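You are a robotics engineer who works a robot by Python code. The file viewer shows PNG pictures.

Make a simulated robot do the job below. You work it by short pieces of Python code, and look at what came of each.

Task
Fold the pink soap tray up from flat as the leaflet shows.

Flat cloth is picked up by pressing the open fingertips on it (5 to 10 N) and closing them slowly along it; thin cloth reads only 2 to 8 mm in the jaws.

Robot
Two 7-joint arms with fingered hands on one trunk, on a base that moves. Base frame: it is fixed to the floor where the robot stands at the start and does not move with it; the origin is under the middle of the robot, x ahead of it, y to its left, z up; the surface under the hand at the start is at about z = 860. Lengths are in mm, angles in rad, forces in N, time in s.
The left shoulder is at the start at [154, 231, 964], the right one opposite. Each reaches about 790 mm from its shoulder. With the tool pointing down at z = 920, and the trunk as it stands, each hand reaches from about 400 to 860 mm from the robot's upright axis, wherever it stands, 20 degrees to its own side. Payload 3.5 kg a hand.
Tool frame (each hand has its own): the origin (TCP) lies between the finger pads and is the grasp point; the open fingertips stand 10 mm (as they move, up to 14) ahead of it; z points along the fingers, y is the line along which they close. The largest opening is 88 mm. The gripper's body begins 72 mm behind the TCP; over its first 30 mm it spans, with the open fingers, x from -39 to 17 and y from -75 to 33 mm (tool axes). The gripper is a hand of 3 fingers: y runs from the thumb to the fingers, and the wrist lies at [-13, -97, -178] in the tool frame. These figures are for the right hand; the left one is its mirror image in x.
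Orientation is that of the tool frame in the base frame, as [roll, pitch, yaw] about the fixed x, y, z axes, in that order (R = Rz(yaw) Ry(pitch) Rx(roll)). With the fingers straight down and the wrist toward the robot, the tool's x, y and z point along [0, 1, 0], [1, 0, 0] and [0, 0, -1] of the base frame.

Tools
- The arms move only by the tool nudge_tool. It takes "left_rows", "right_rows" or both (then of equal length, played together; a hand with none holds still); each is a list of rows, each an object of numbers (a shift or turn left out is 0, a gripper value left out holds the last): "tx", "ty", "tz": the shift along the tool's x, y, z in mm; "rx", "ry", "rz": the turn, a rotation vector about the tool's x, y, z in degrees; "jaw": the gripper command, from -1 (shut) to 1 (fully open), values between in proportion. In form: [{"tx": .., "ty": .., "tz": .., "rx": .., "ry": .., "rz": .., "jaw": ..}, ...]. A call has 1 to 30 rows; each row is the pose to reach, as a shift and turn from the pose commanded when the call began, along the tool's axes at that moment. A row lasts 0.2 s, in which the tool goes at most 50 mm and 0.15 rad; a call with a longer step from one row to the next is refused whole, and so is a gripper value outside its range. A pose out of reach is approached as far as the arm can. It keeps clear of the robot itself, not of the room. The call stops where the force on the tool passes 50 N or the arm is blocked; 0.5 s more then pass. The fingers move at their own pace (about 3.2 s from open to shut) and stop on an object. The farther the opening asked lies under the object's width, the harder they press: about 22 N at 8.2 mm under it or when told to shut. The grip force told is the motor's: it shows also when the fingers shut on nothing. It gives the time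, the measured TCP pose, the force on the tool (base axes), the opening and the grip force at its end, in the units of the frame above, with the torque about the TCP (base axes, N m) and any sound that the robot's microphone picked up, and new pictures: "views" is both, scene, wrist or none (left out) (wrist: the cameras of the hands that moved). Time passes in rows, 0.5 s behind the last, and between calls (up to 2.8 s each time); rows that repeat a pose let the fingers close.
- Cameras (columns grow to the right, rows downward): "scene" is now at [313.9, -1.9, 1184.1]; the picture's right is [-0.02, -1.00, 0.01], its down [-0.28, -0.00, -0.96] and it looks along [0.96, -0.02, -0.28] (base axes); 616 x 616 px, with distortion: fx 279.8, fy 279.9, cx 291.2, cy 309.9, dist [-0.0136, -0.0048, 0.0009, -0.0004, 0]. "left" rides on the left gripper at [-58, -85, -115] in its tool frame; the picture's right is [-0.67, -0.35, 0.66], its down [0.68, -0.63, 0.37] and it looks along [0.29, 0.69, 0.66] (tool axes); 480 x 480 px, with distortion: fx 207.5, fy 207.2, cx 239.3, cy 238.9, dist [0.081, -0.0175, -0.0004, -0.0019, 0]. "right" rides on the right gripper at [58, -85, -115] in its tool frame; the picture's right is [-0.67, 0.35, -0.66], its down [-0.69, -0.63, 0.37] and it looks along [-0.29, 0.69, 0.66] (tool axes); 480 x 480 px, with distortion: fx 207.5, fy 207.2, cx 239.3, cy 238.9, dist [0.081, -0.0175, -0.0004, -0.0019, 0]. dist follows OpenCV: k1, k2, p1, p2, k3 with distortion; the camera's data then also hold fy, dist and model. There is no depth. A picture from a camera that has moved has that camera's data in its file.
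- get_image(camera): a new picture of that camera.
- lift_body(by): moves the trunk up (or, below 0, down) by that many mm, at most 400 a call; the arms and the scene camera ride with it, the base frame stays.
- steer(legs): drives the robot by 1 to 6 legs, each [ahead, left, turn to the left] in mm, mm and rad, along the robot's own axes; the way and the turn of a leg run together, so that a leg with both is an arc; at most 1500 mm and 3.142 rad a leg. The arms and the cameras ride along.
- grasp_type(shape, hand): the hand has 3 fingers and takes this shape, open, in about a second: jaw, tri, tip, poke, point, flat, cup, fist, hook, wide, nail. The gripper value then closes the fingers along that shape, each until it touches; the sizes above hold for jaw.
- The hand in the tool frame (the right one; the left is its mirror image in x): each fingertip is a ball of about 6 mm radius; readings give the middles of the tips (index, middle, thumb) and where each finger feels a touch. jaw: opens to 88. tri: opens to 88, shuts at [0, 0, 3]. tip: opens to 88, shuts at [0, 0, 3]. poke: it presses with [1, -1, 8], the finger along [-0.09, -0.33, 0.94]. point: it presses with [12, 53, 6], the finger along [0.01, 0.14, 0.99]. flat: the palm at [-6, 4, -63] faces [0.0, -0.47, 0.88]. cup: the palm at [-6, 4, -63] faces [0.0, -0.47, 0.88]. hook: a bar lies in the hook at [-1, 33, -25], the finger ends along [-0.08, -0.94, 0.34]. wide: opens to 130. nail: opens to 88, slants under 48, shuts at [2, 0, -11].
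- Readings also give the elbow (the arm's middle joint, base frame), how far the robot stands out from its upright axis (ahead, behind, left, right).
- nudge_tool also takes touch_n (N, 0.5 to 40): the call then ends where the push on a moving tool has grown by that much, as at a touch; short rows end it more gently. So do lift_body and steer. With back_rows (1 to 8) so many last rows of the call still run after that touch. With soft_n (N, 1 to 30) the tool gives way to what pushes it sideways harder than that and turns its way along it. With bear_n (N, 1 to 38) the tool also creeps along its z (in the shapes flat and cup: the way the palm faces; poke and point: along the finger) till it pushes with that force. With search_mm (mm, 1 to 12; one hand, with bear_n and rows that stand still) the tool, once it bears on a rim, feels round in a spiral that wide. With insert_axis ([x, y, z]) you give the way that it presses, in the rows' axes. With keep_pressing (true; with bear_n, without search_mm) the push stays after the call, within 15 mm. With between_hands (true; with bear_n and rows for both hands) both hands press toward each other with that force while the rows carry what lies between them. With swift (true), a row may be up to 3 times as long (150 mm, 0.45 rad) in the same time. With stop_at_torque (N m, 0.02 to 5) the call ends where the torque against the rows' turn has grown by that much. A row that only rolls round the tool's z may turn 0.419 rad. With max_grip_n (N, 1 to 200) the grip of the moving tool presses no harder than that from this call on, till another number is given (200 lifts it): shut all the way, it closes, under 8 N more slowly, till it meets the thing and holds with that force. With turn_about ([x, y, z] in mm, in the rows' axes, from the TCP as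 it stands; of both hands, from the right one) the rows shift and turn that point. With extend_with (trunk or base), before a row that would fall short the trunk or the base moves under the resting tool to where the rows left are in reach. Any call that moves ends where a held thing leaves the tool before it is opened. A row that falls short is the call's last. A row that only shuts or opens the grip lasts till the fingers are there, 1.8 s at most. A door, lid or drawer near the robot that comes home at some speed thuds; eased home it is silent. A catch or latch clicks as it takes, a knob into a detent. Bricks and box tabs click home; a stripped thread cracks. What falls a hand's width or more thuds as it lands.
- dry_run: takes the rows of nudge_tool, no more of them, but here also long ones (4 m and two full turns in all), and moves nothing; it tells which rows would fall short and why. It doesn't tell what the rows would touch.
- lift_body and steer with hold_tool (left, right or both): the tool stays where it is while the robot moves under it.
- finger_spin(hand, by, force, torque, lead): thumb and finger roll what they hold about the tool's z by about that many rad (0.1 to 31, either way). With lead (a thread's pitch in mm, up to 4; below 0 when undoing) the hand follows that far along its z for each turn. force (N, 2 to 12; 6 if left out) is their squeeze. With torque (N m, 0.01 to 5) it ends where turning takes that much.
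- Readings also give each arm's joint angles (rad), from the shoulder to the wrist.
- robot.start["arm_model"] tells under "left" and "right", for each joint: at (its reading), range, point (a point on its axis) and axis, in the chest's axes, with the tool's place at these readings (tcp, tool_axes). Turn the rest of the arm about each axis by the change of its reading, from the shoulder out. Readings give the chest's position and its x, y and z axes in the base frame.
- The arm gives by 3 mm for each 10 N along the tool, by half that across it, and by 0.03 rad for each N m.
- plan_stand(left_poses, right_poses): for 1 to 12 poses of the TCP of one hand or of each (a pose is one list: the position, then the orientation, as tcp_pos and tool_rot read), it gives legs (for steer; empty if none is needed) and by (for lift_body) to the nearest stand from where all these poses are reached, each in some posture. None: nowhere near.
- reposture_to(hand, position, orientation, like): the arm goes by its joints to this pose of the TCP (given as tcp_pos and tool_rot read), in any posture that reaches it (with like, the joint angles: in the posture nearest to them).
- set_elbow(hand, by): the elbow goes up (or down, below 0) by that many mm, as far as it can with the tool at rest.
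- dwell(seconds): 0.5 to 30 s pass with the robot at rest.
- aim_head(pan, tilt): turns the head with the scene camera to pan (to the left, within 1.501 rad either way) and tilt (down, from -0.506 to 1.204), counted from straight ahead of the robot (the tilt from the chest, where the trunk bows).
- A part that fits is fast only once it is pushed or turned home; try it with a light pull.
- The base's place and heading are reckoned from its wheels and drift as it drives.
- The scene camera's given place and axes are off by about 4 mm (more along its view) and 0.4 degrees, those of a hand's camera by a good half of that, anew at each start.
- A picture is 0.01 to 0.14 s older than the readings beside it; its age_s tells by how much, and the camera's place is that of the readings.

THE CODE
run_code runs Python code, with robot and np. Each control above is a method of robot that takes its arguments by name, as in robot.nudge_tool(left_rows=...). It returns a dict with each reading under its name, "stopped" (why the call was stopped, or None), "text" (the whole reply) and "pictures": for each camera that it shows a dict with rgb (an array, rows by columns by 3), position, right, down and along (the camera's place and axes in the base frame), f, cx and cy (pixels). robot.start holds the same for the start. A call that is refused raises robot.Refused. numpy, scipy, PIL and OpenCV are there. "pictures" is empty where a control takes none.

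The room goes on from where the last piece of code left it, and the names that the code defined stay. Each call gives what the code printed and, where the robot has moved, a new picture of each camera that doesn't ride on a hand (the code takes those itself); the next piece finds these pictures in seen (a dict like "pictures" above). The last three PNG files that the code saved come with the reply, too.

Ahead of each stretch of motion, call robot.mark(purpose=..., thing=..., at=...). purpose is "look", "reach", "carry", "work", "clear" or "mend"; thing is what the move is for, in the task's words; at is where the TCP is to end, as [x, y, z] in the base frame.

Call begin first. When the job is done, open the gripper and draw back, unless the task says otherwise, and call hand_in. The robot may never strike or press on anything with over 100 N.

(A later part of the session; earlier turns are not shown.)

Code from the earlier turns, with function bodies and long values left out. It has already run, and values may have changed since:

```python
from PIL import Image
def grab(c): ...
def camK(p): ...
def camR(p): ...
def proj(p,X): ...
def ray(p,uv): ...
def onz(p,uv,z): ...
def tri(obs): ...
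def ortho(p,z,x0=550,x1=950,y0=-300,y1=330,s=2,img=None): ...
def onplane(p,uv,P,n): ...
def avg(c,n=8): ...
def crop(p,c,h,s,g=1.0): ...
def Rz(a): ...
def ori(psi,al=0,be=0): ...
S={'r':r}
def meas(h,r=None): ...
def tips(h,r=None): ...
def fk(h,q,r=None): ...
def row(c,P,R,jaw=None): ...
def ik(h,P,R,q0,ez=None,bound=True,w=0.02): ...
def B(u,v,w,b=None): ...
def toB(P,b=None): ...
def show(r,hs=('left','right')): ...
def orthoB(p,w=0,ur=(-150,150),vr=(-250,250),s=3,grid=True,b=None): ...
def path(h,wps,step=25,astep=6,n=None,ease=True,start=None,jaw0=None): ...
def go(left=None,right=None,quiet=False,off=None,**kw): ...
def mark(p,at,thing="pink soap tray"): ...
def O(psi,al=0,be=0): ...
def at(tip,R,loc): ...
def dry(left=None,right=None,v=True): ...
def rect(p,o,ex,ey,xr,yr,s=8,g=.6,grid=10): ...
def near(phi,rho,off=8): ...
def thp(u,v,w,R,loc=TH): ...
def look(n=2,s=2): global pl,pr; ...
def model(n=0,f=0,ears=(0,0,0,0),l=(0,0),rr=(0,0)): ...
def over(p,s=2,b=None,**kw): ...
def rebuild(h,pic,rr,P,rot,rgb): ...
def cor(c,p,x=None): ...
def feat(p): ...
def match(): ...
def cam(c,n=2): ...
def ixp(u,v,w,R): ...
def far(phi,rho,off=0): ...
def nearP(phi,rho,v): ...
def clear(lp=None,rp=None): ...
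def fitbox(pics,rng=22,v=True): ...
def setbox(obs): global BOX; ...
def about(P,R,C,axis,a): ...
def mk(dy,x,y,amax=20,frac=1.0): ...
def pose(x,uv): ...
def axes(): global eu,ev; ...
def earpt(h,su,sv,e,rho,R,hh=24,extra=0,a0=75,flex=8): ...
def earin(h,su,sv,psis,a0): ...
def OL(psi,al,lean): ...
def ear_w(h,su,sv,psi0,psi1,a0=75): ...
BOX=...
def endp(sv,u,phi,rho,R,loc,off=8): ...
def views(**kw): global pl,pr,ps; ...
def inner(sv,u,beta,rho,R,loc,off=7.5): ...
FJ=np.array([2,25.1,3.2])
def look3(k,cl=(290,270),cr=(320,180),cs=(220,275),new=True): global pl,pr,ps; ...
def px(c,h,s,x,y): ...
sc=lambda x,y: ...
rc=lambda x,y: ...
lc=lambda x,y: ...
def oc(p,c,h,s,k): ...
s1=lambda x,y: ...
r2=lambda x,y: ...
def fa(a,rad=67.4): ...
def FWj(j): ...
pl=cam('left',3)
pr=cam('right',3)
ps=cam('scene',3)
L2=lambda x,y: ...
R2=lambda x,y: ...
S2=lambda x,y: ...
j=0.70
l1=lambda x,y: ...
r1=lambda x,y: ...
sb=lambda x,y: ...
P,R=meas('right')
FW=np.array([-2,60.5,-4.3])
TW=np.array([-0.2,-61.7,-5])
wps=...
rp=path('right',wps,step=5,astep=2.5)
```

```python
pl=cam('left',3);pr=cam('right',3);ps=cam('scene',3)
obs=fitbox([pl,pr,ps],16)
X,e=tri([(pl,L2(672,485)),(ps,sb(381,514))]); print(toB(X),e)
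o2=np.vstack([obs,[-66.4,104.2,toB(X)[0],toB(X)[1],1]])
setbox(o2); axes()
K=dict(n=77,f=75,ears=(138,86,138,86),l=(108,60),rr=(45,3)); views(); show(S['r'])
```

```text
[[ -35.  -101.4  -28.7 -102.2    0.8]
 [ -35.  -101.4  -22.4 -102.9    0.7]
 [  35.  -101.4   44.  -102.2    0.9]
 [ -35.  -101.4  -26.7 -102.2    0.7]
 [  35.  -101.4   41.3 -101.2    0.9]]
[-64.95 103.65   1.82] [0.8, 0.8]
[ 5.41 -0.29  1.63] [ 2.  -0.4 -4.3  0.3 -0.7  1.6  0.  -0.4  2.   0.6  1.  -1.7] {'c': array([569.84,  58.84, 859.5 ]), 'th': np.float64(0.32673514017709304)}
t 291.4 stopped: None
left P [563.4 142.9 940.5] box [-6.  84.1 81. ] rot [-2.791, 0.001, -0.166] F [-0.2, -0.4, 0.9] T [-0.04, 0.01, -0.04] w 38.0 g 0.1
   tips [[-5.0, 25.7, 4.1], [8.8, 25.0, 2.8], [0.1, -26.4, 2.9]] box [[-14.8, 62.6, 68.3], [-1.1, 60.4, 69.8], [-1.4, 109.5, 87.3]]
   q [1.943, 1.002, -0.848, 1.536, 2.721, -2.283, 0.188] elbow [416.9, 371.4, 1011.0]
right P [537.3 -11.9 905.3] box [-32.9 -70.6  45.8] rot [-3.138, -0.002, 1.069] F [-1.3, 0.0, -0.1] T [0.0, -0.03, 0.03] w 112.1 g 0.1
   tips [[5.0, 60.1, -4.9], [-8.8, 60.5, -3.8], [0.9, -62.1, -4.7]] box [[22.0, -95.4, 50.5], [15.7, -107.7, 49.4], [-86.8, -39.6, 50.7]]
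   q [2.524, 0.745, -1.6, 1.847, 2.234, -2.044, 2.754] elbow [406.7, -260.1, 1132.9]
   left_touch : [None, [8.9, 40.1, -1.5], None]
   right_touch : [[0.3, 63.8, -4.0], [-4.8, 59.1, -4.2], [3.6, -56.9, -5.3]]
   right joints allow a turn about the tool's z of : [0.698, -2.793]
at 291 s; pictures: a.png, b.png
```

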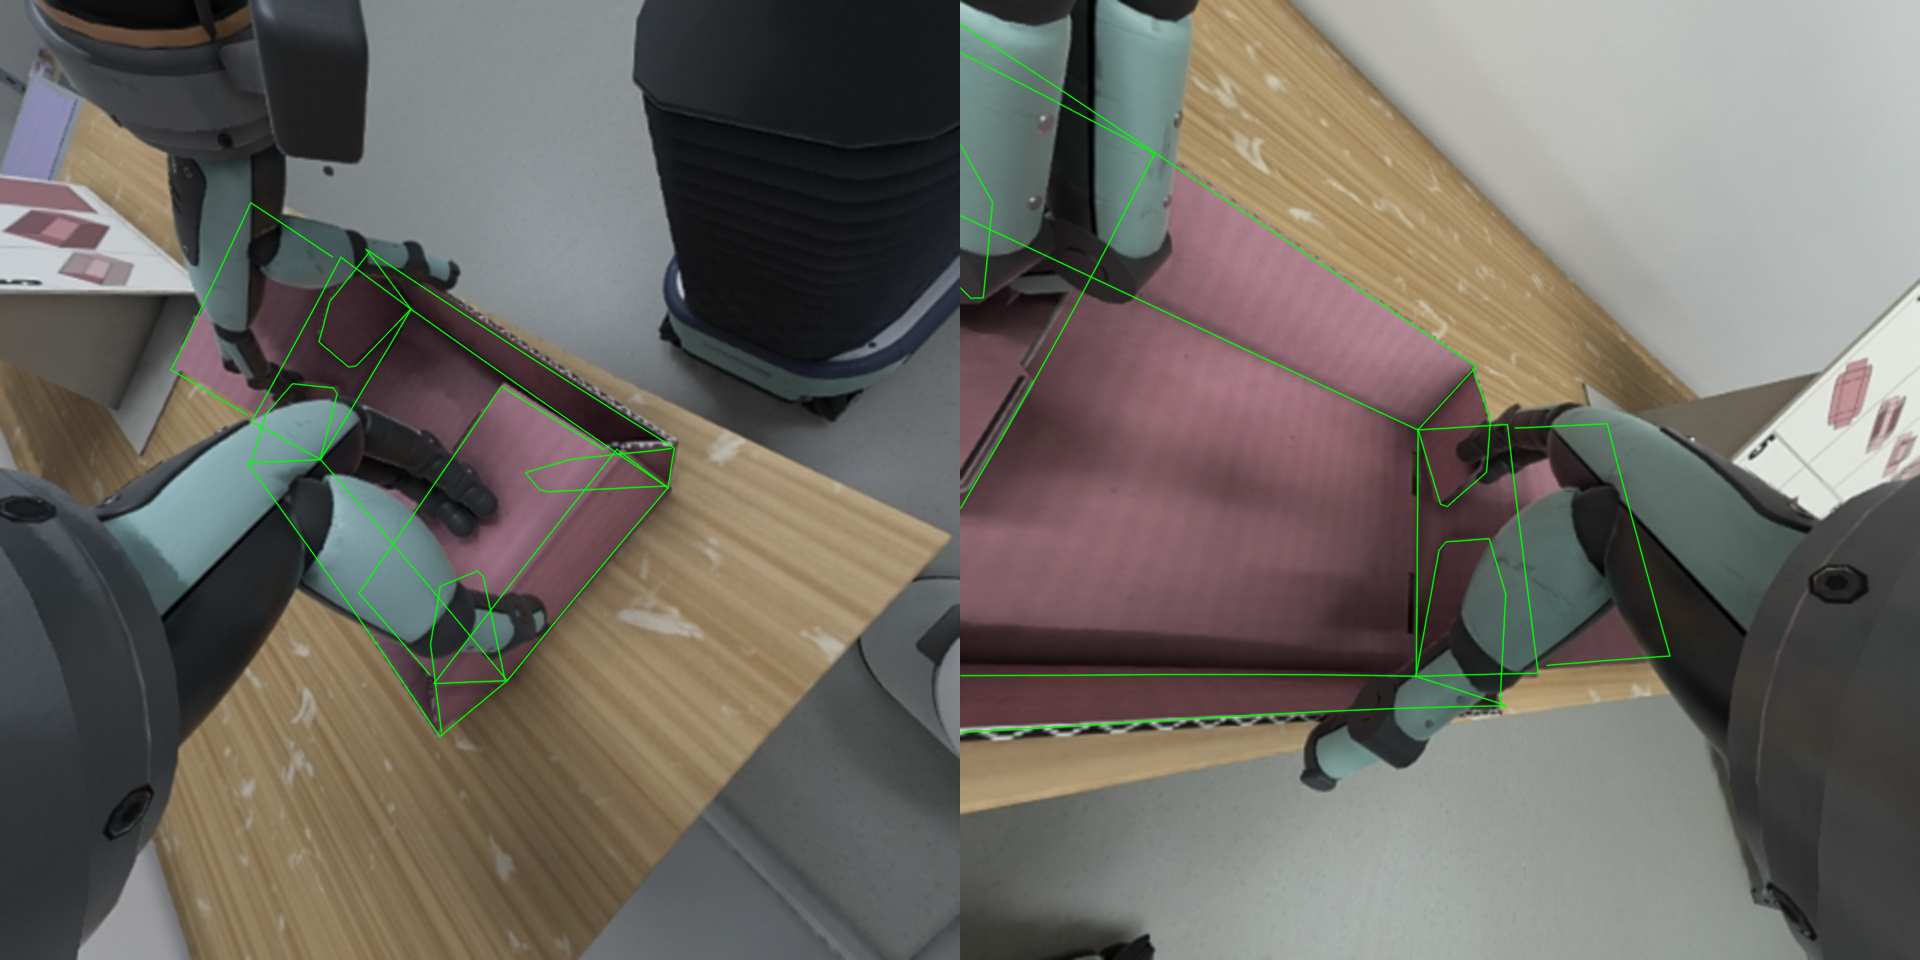

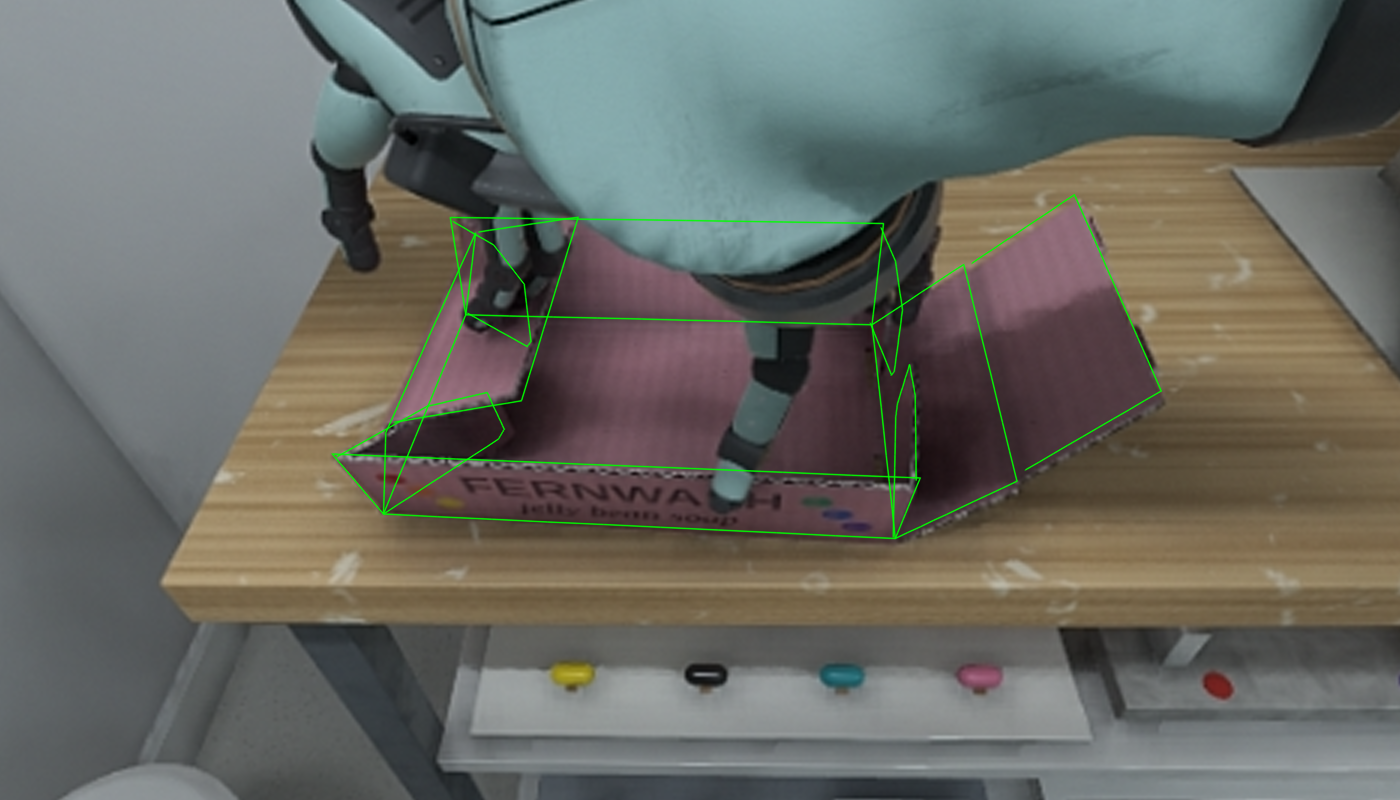

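```python
wps=[thp(-8,66,61,O(-96,20),FJ),thp(-8,72,55,O(-92,19),FJ)]
lp=path('left',wps,step=3.5,astep=2)
print(len(lp),clear(lp))
if dry(left=lp):
    mark('work',lp[-1][0]); r=go(left=lp,touch_n=6)
    K=dict(n=77,f=75,ears=(125,86,125,86),l=(94,92),rr=(45,3)); views()
    Image.fromarray(np.hstack([crop(pl,(280,270),98,5,.8),crop(ps,(220,285),70,7,.7)])).save('c.png')
```

```text
7 [28. 29. 31. 33. 34. 36. 37.]
every row is in reach
left fingertips at the last pose, as now bent (base frame): [[553.0, 131.0, 913.0], [567.0, 130.0, 914.0], [559.0, 178.0, 931.0]]
t 293.0 stopped: stopped in row 5 (left hand): the force on the tool changed by as much as was asked; the commanded pose now lies on the row's line, as far along as the tool got
left P [560.7 145.3 934.9] box [-8.6 86.5 75.4] rot [-2.796, -0.001, -0.096] F [-0.4, 1.7, 2.5] T [-0.02, 0.03, -0.01] w 38.2 g 0.0
   tips [[-4.8, 24.3, 2.7], [8.8, 25.0, 2.8], [0.1, -26.4, 2.9]] box [[-15.6, 65.2, 64.6], [-2.2, 63.2, 64.3], [-5.9, 112.2, 81.6]]
   q [1.923, 1.019, -0.845, 1.564, 2.683, -2.241, 0.227] elbow [418.5, 376.4, 1008.2]
   left_touch : [[-6.7, 25.3, 9.8], [9.1, 27.8, 7.6], None]
   left joints allow a turn about the tool's z of : [0.175, -1.396]
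   stopped in row 5 (left hand) : the force on the tool changed by as much as was asked; the commanded pose now lies on the row's line, as far along as the tool got
at 293 s; pictures: scene, a.png, b.png, c.png
```

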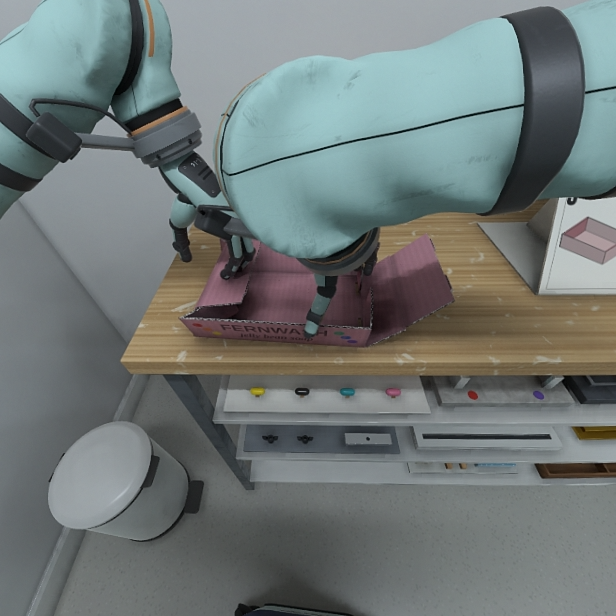

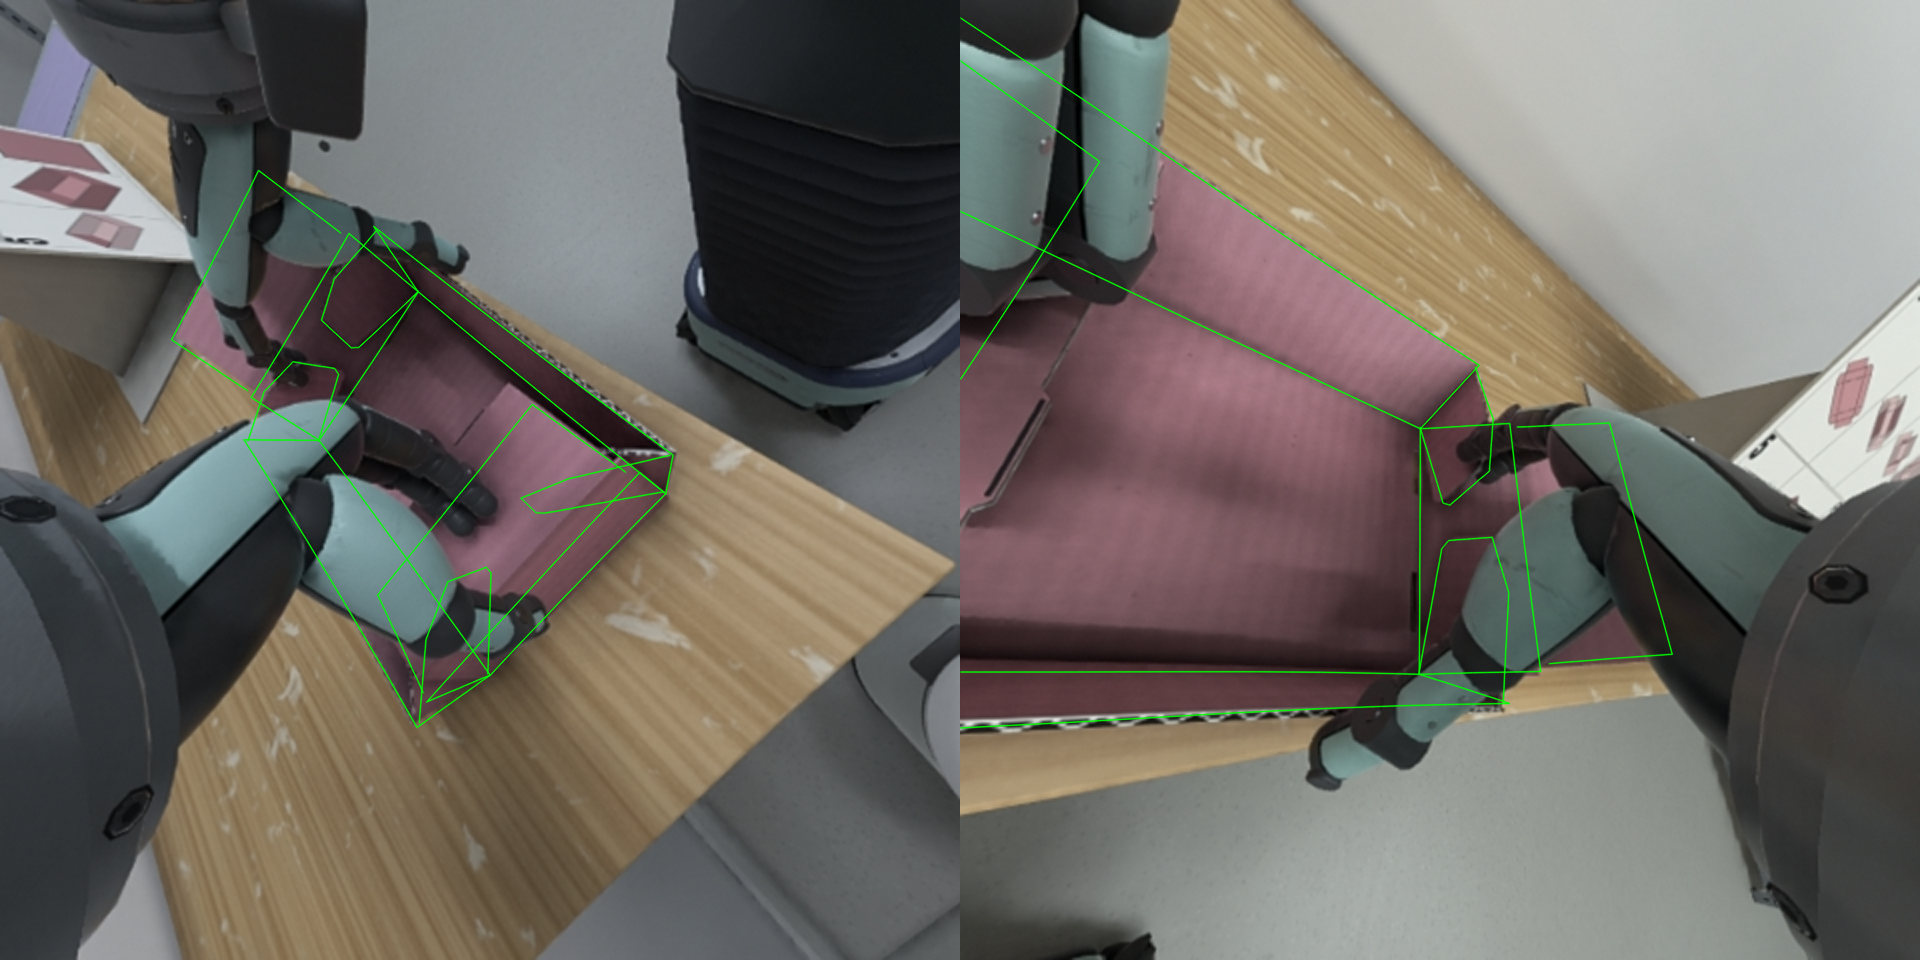

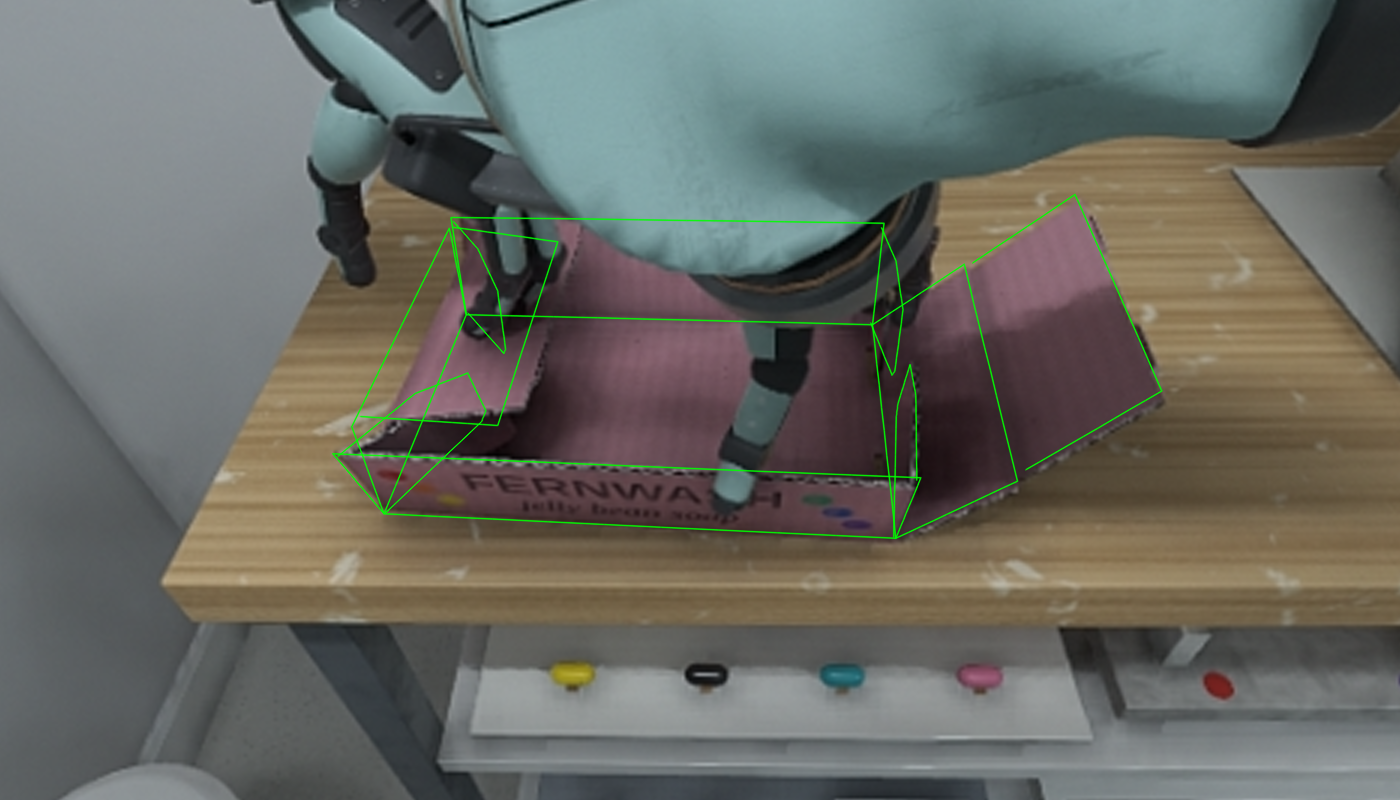

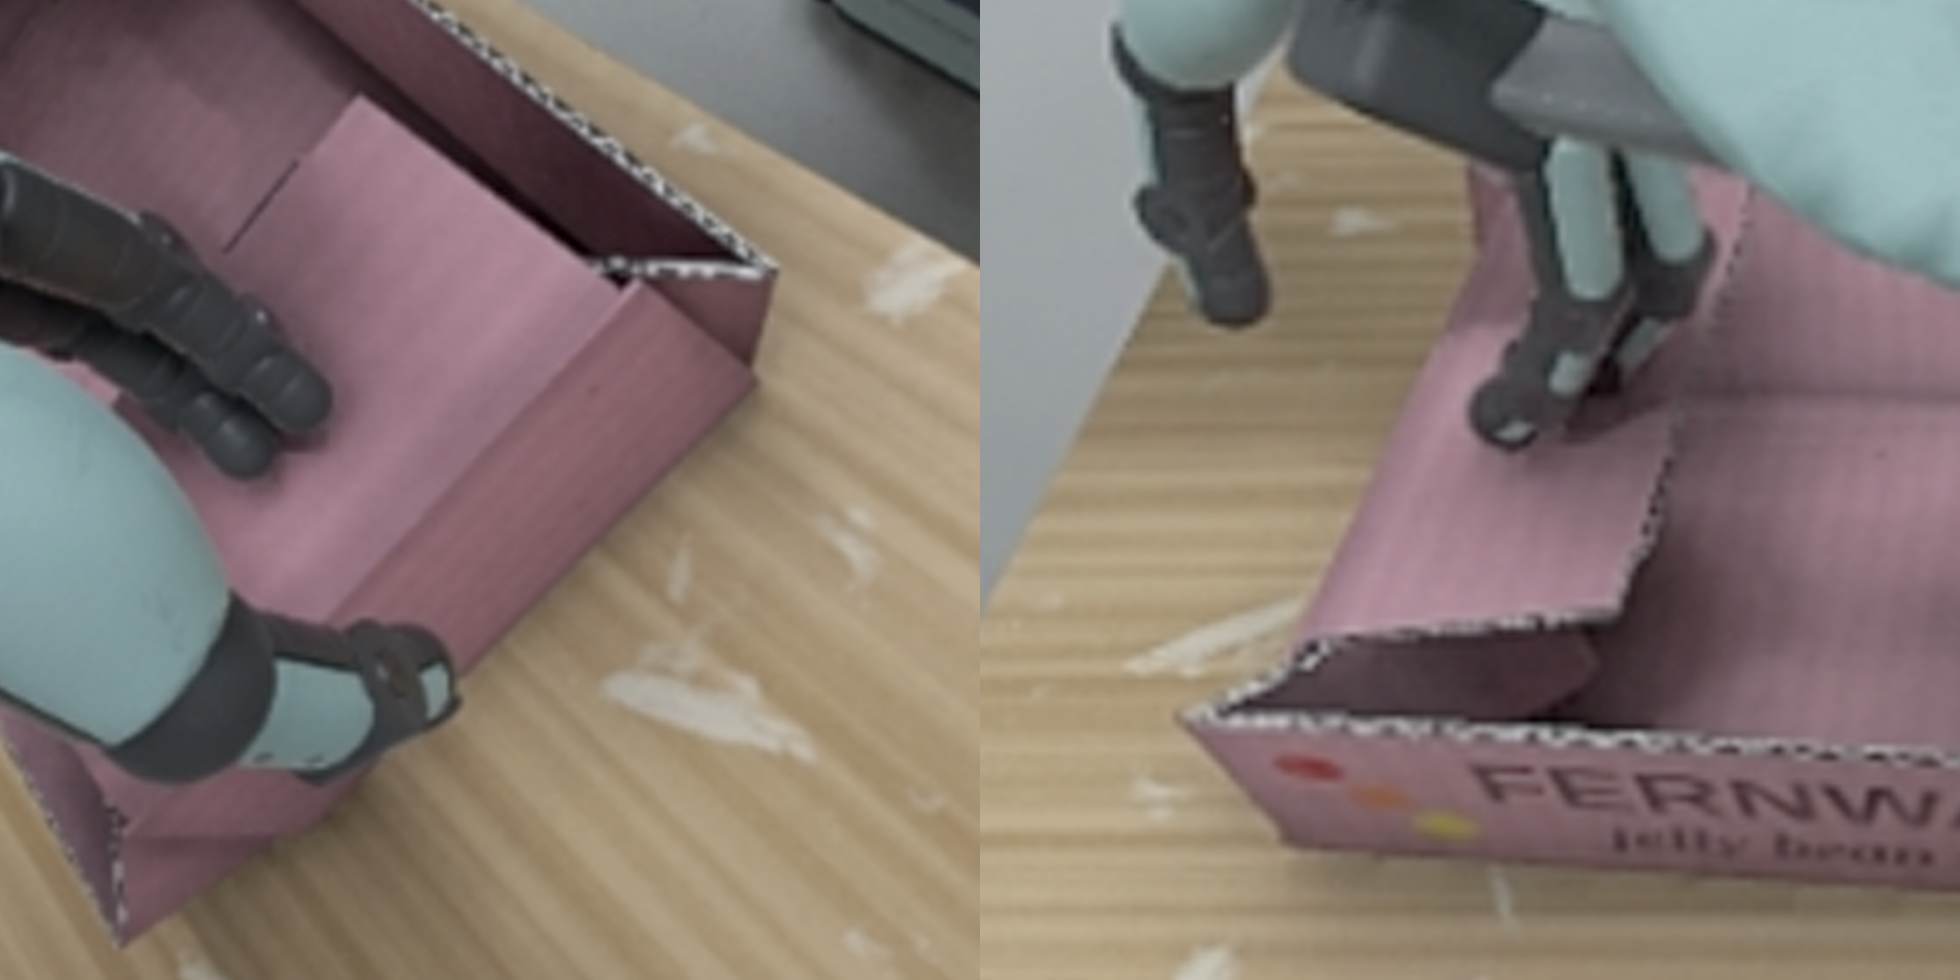

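```python
j=0.87
hold=thp(18,-105,45,O(-41,-1),FWj(j))
print(toB(hold[0]).round(1)); dry(right=path('right',[hold]))
for nm,x in [('b20',inner(1,0,20,40,O(-90,0),FJ)),('b60',inner(1,0,60,40,O(-90,0),FJ)),('b90',inner(1,0,90,40,O(-90,5),FJ)),('b90t15',inner(1,0,90,40,O(-90,15),FJ)),('b120',inner(1,0,120,40,O(-90,5),FJ)),('b150',inner(1,0,150,38,O(-90,10),FJ)),('b180',inner(1,0,180,36,O(-90,10),FJ)),('now',meas('left'))]:
    print(nm,clear([x],[hold]))
print(S['r']['right_joint angles'], [ (d['range']) for d in robot.start['arm_model']['right']['joints']] if isinstance(robot.start['arm_model']['right'],dict) and 'joints' in robot.start['arm_model']['right'] else robot.start['arm_model']['right'])
```

```text
[-30.6 -60.1  36.2]
every row is in reach
right fingertips at the last pose, as now bent (base frame): [[589.0, -36.0, 901.0], [580.0, -48.0, 900.0], [493.0, 39.0, 899.0]]
b20 [27.]
b60 [15.]
b90 [13.]
b90t15 [12.]
b120 [24.]
b150 [30.]
b180 [44.]
now [3.]
[2.524, 0.744, -1.6, 1.845, 2.234, -2.042, 2.756] {'at': [2.81557, 1.51041, -1.51582, 1.75353, -2.05809, 2.08113, -3.01034], 'range': [[-1.15192, 2.96706], [-0.40143, 2.56563], [-2.56563, 2.56563], [0.03491, 2.51327], [-2.86234, 2.86234], [-2.86234, 2.86234], [-3.00197, 3.00197]], 'point': [[35.3, -173.1, -0.1], [41.5, -229.0, 36.9], [51.5, -300.9, 90.8], [81.7, -451.1, 238.4], [106.2, -403.0, 317.7], [148.9, -259.7, 441.8], [197.0, -259.7, 415.3]], 'axis': [[-0.0013, -0.9554, 0.2954], [0.9488, -0.0946, -0.3015], [0.1102, -0.7953, 0.5961], [-0.9636, 0.0615, 0.2601], [0.2194, 0.7376, 0.6386], [0.3837, 0.8585, -0.3403], [0.8758, -0.0001, -0.4827]], 'slides': [False, False, False, False, False, False, False], 'tcp': [310.0, -247.0, 319.2], 'tool_axes': [[0.0004, 1.0, 0.0005], [0.9126, -0.0006, 0.4089], [0.4089, 0.0003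, -0.9126]]}
at 293 s; pictures: scene
```

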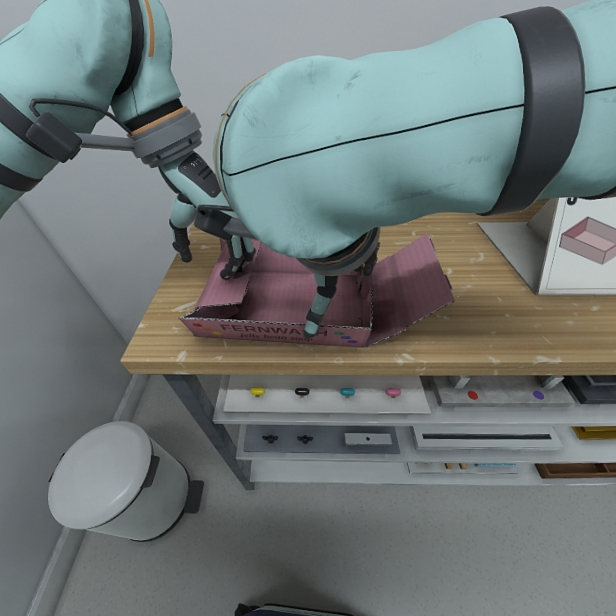

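```python
P,R=meas('right'); j=0.87
rp=path('right',[(P+[-3,0,16],R),thp(35,-110,70,O(-31,1),FWj(j))],step=6,astep=4)
rp=[(x[0],x[1],(0.70 if i<2 else j)) for i,x in enumerate(rp)]
lp=path('left',[thp(-7,74,82,O(-92,12),FJ),thp(-3,90,95,O(-90,0),FJ),thp(0,104,97,O(-88,-8),FJ)],step=9,astep=5)
lp=[meas('left')]*2+lp
print(len(rp),len(lp),clear(lp,rp))
if dry(left=lp,right=rp):
    mark('mend',rp[-1][0]); r=go(left=lp,right=rp)
    K=dict(n=73,f=74,ears=(105,86,105,84),l=(88,18),rr=(45,3)); views()
    obs=fitbox([pl,pr,ps],16)
    Image.fromarray(np.hstack([crop(pr,(250,240),70,7,.7),crop(ps,(220,285),70,7,.7)])).save('c.png')
```

```text
7 10 [32. 34. 37. 38. 37. 36. 39. 49. 59. 65.]
every row is in reach
left fingertips at the last pose, as now bent (base frame): [[562.0, 162.0, 956.0], [576.0, 162.0, 956.0], [565.0, 212.0, 949.0]]
right fingertips at the last pose, as now bent (base frame): [[604.0, -41.0, 927.0], [598.0, -54.0, 926.0], [496.0, 16.0, 928.0]]
t 295.9 stopped: None
left P [566.5 186.1 955.2] box [ -2.6 127.3  95.7] rot [3.006, 0.0, 0.05] F [-0.5, -0.2, 0.7] T [-0.01, -0.02, -0.02] w 38.1 g 0.2
   tips [[-5.6, 24.6, 2.8], [10.0, 25.5, 2.6], [0.1, -26.4, 2.9]] box [[-7.1, 102.3, 96.3], [8.5, 102.1, 96.6], [-3.7, 153.0, 89.3]]
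   q [1.595, 1.196, -0.473, 1.588, 2.679, -1.906, -0.005] elbow [371.4, 442.7, 958.5]
right P [549.6 -14.8 923.8] box [-20.7 -73.5  64.3] rot [-3.125, 0.006, 1.039] F [0.2, -0.6, -0.7] T [0.04, 0.01, 0.0] w 121.1 g 0.1
   tips [[5.2, 66.0, -8.8], [-8.2, 67.1, -8.4], [0.0, -67.0, -8.7]] box [[38.8, -102.9, 72.0], [32.9, -115.0, 71.6], [-78.0, -39.2, 74.1]]
   q [2.548, 0.744, -1.606, 1.766, 2.278, -2.063, 2.707] elbow [402.5, -259.1, 1136.4]
   left joints allow a turn about the tool's z of : [0.175, -2.967]
   right joints allow a turn about the tool's z of : [0.698, -2.793]
[]
at 296 s; pictures: scene, a.png, b.png, c.png
```

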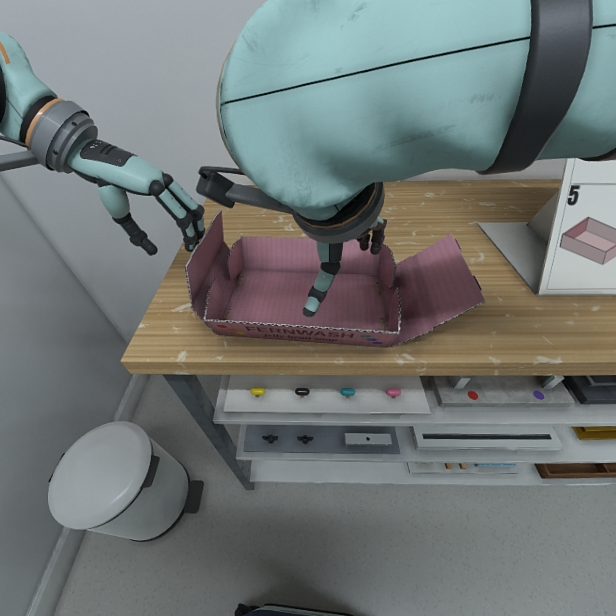

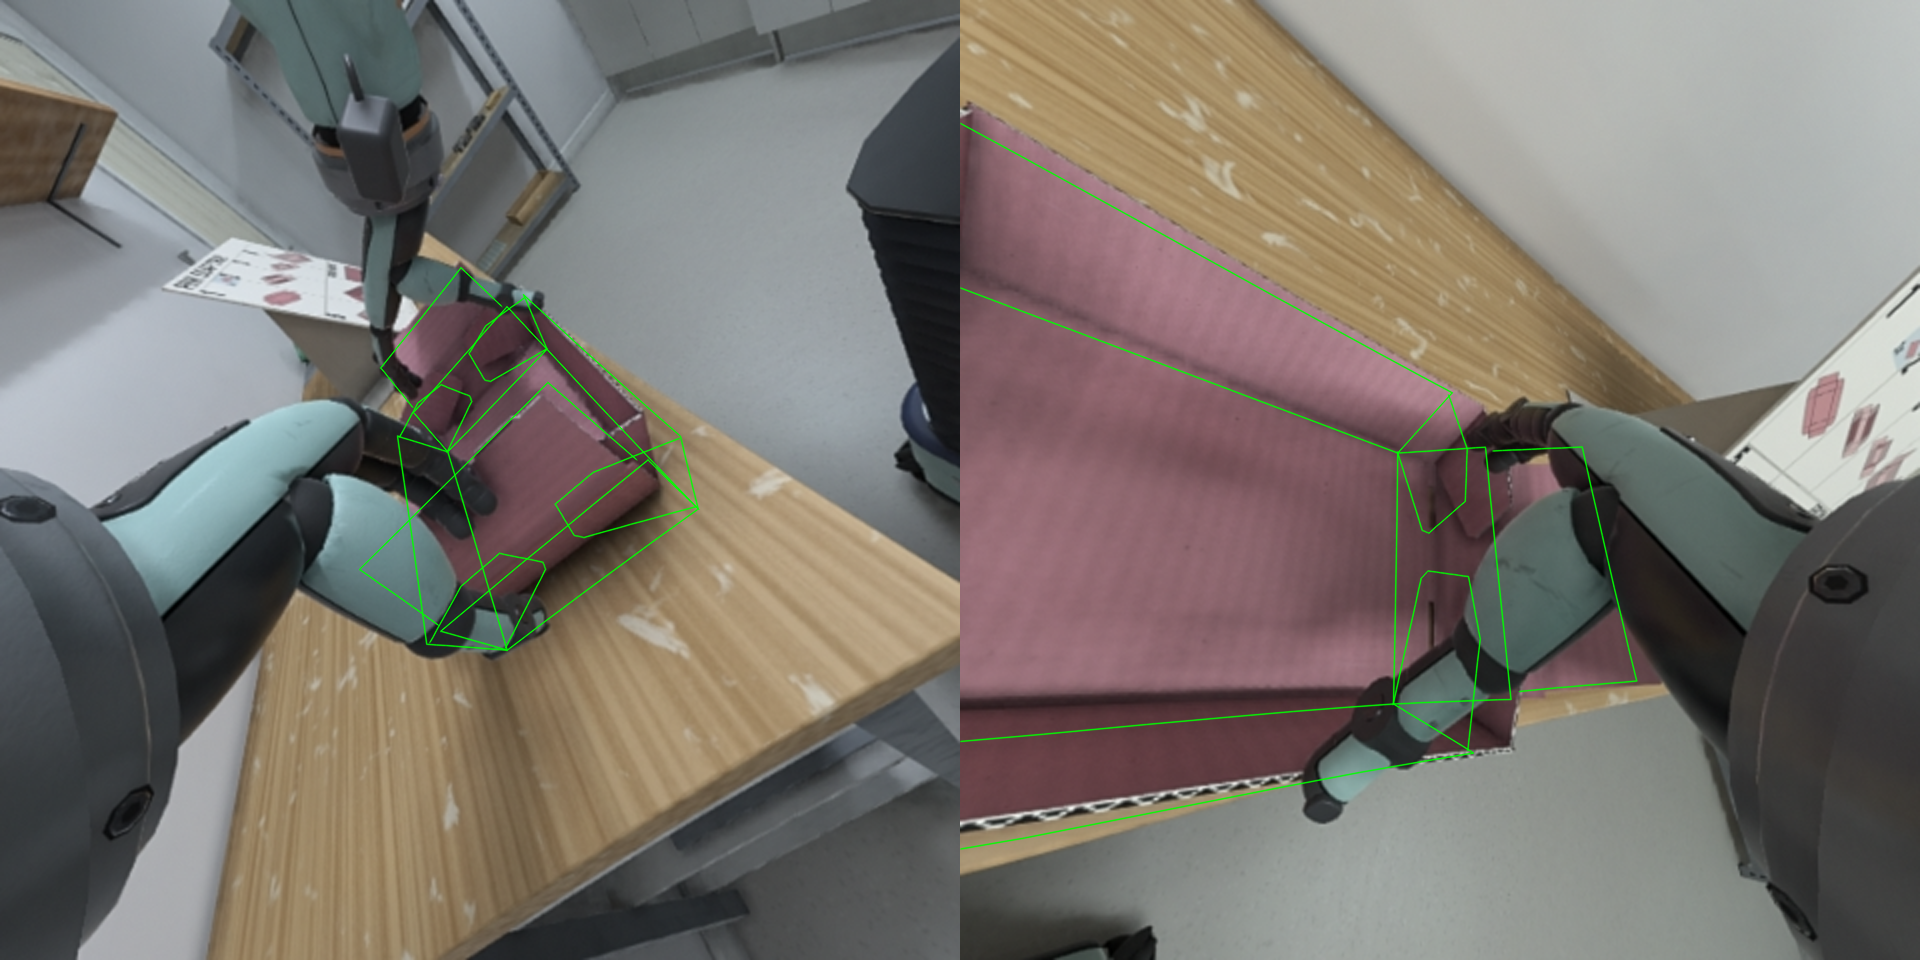

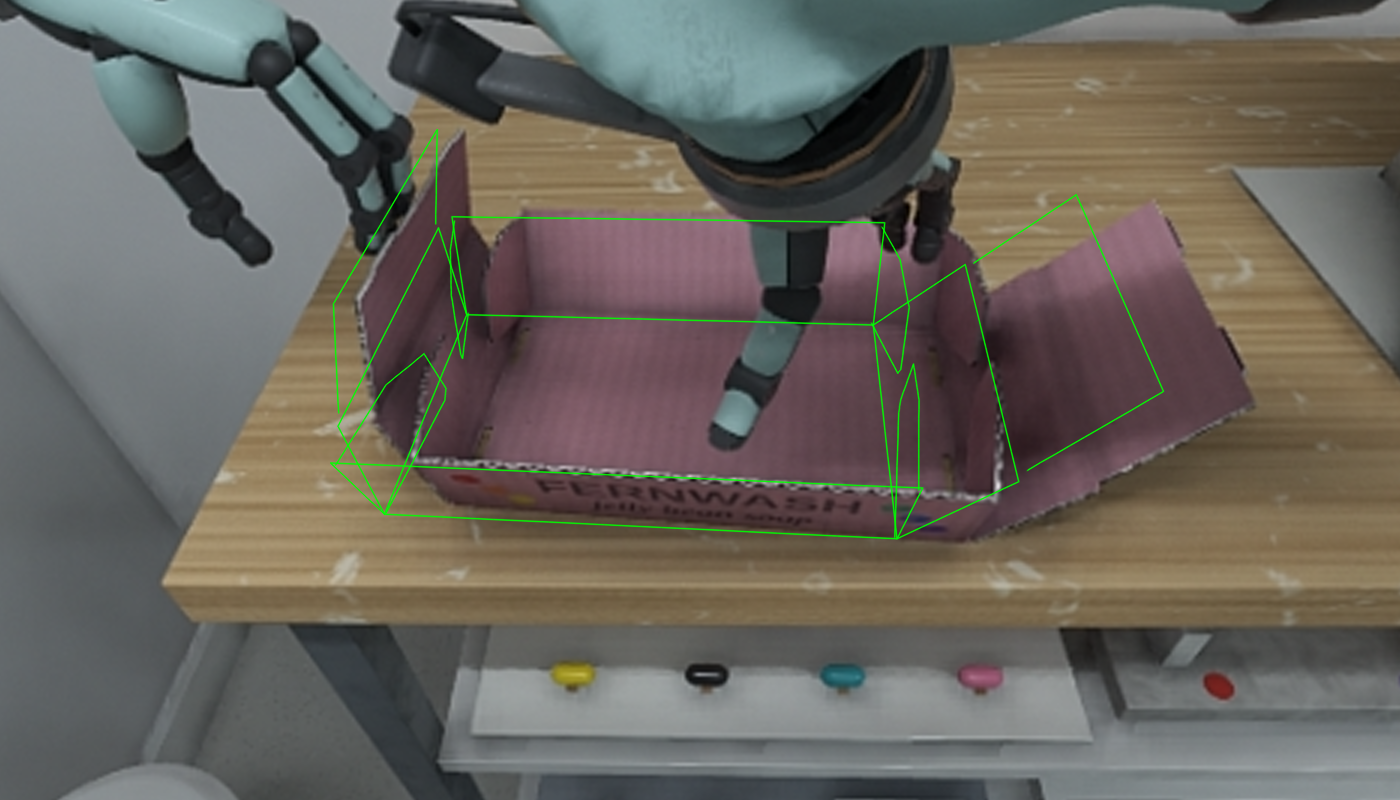

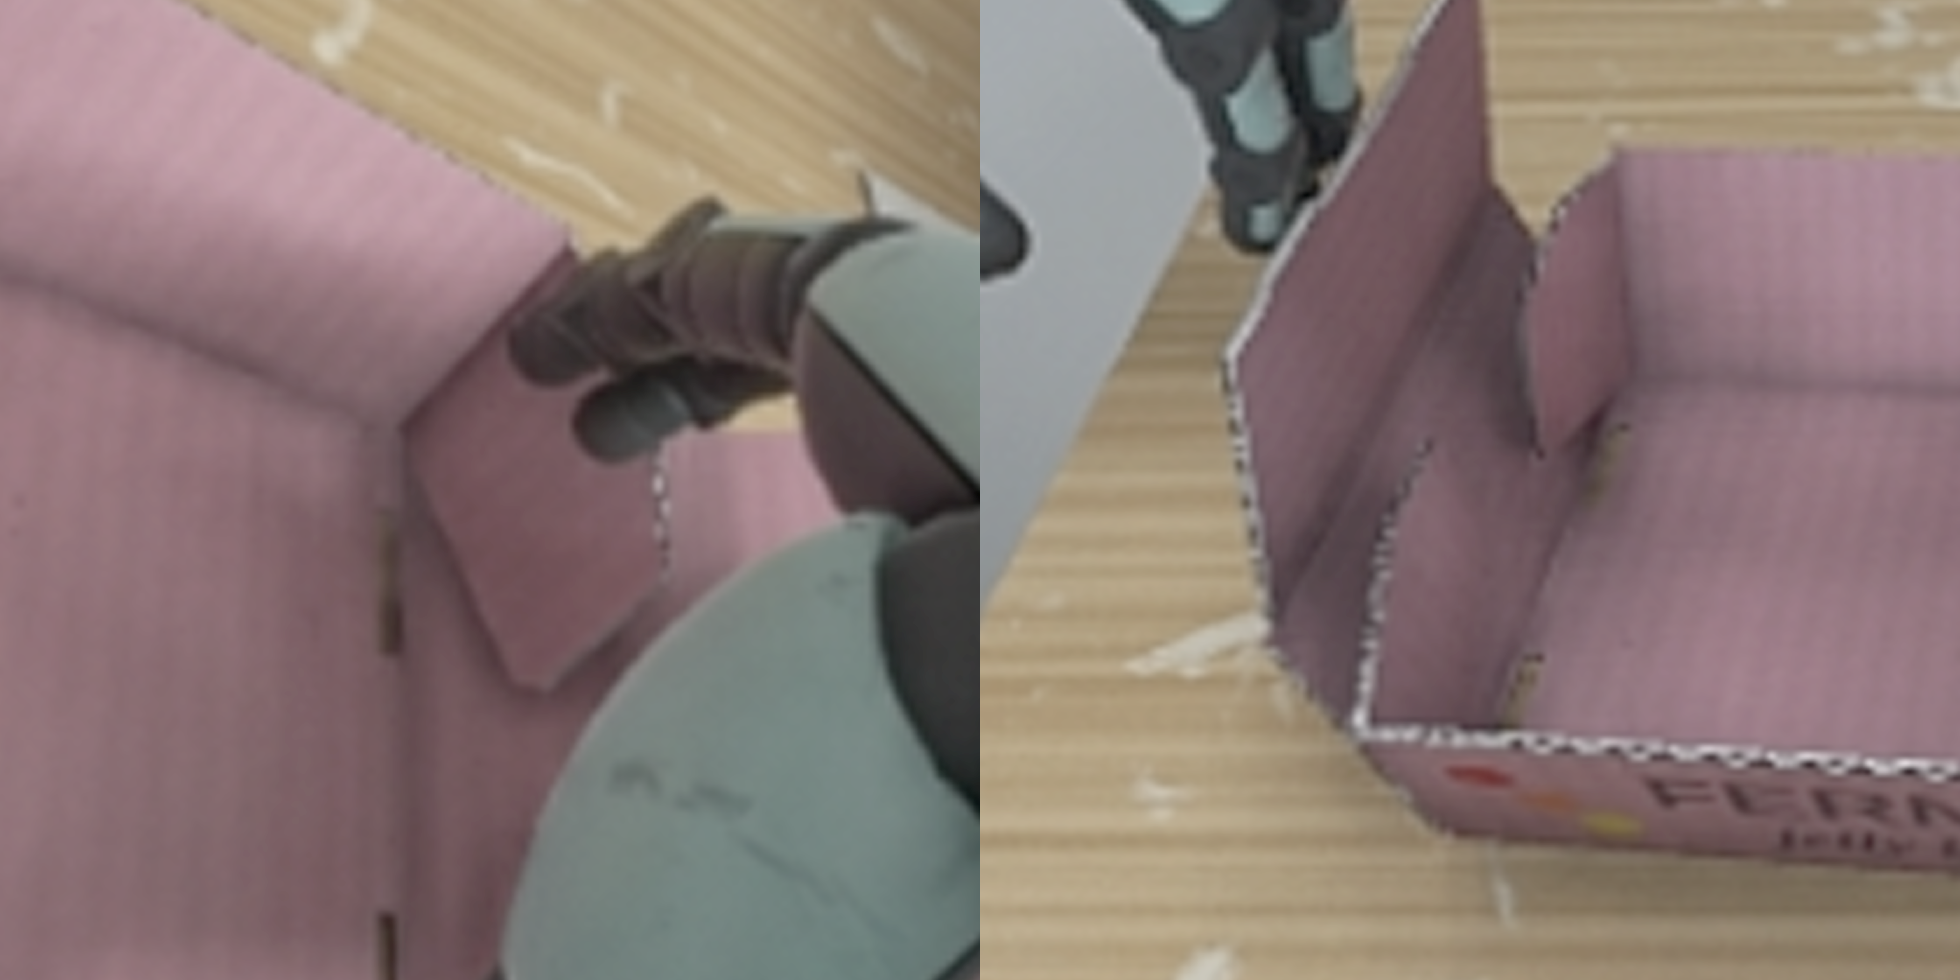

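```python
pl=cam('left',3);pr=cam('right',3);ps=cam('scene',3)
BOX={'c':B(2,-28,0),'th':BOX['th']-1.5}
obs=fitbox([pl,pr,ps],12); setbox(obs); axes()
K=dict(n=70,f=72,ears=(84,84,86,80),l=(68,36),rr=(45,3)); views()
Image.fromarray(np.hstack([crop(pr,(250,240),70,7,.7),crop(ps,(370,285),70,7,.7)])).save('c.png'); show(S['r'])
```

```text
[[ -35.  -101.4  -28.7 -101.2    0.7]
 [  35.  -101.4   37.3 -101.6    0.9]
 [ -35.  -101.4  -32.4 -102.6    0.8]
 [ -35.   101.4  -30.4  100.2    0.8]
 [  35.  -101.4   36.  -102.9    0.9]
 [  35.   101.4   37.3   99.9    0.9]]
[ 3.27 -0.91 -0.14] [-3.3 -1.   0.7 -0.8  0.4  0.4 -1.1  0.4  2.1  0.5  1.2  0.5] {'c': array([575.25,  29.88, 859.5 ]), 'th': np.float64(-1.3103311152721528)}
t 295.9 stopped: None
left P [566.5 186.1 955.2] box [-12.3 156.   95.7] rot [3.006, 0.0, 0.05] F [-0.5, -0.2, 0.7] T [-0.01, -0.02, -0.02] w 38.1 g 0.2
   tips [[-5.6, 24.6, 2.8], [10.0, 25.5, 2.6], [0.1, -26.4, 2.9]] box [[-16.1, 130.9, 96.3], [-0.5, 131.2, 96.6], [-14.1, 181.7, 89.3]]
   q [1.595, 1.196, -0.473, 1.588, 2.679, -1.906, -0.005] elbow [371.4, 442.7, 958.5]
right P [549.6 -14.8 923.8] box [-24.6 -45.3  64.3] rot [-3.125, 0.006, 1.039] F [0.2, -0.6, -0.7] T [0.04, 0.01, 0.0] w 121.1 g 0.1
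   tips [[5.2, 66.0, -8.8], [-8.2, 67.1, -8.4], [0.0, -67.0, -8.7]] box [[35.7, -72.9, 72.0], [30.1, -85.1, 71.6], [-83.0, -12.6, 74.1]]
   q [2.548, 0.744, -1.606, 1.766, 2.278, -2.063, 2.707] elbow [402.5, -259.1, 1136.4]
   left joints allow a turn about the tool's z of : [0.175, -2.967]
   right joints allow a turn about the tool's z of : [0.698, -2.793]
at 296 s; pictures: a.png, b.png, c.png
```

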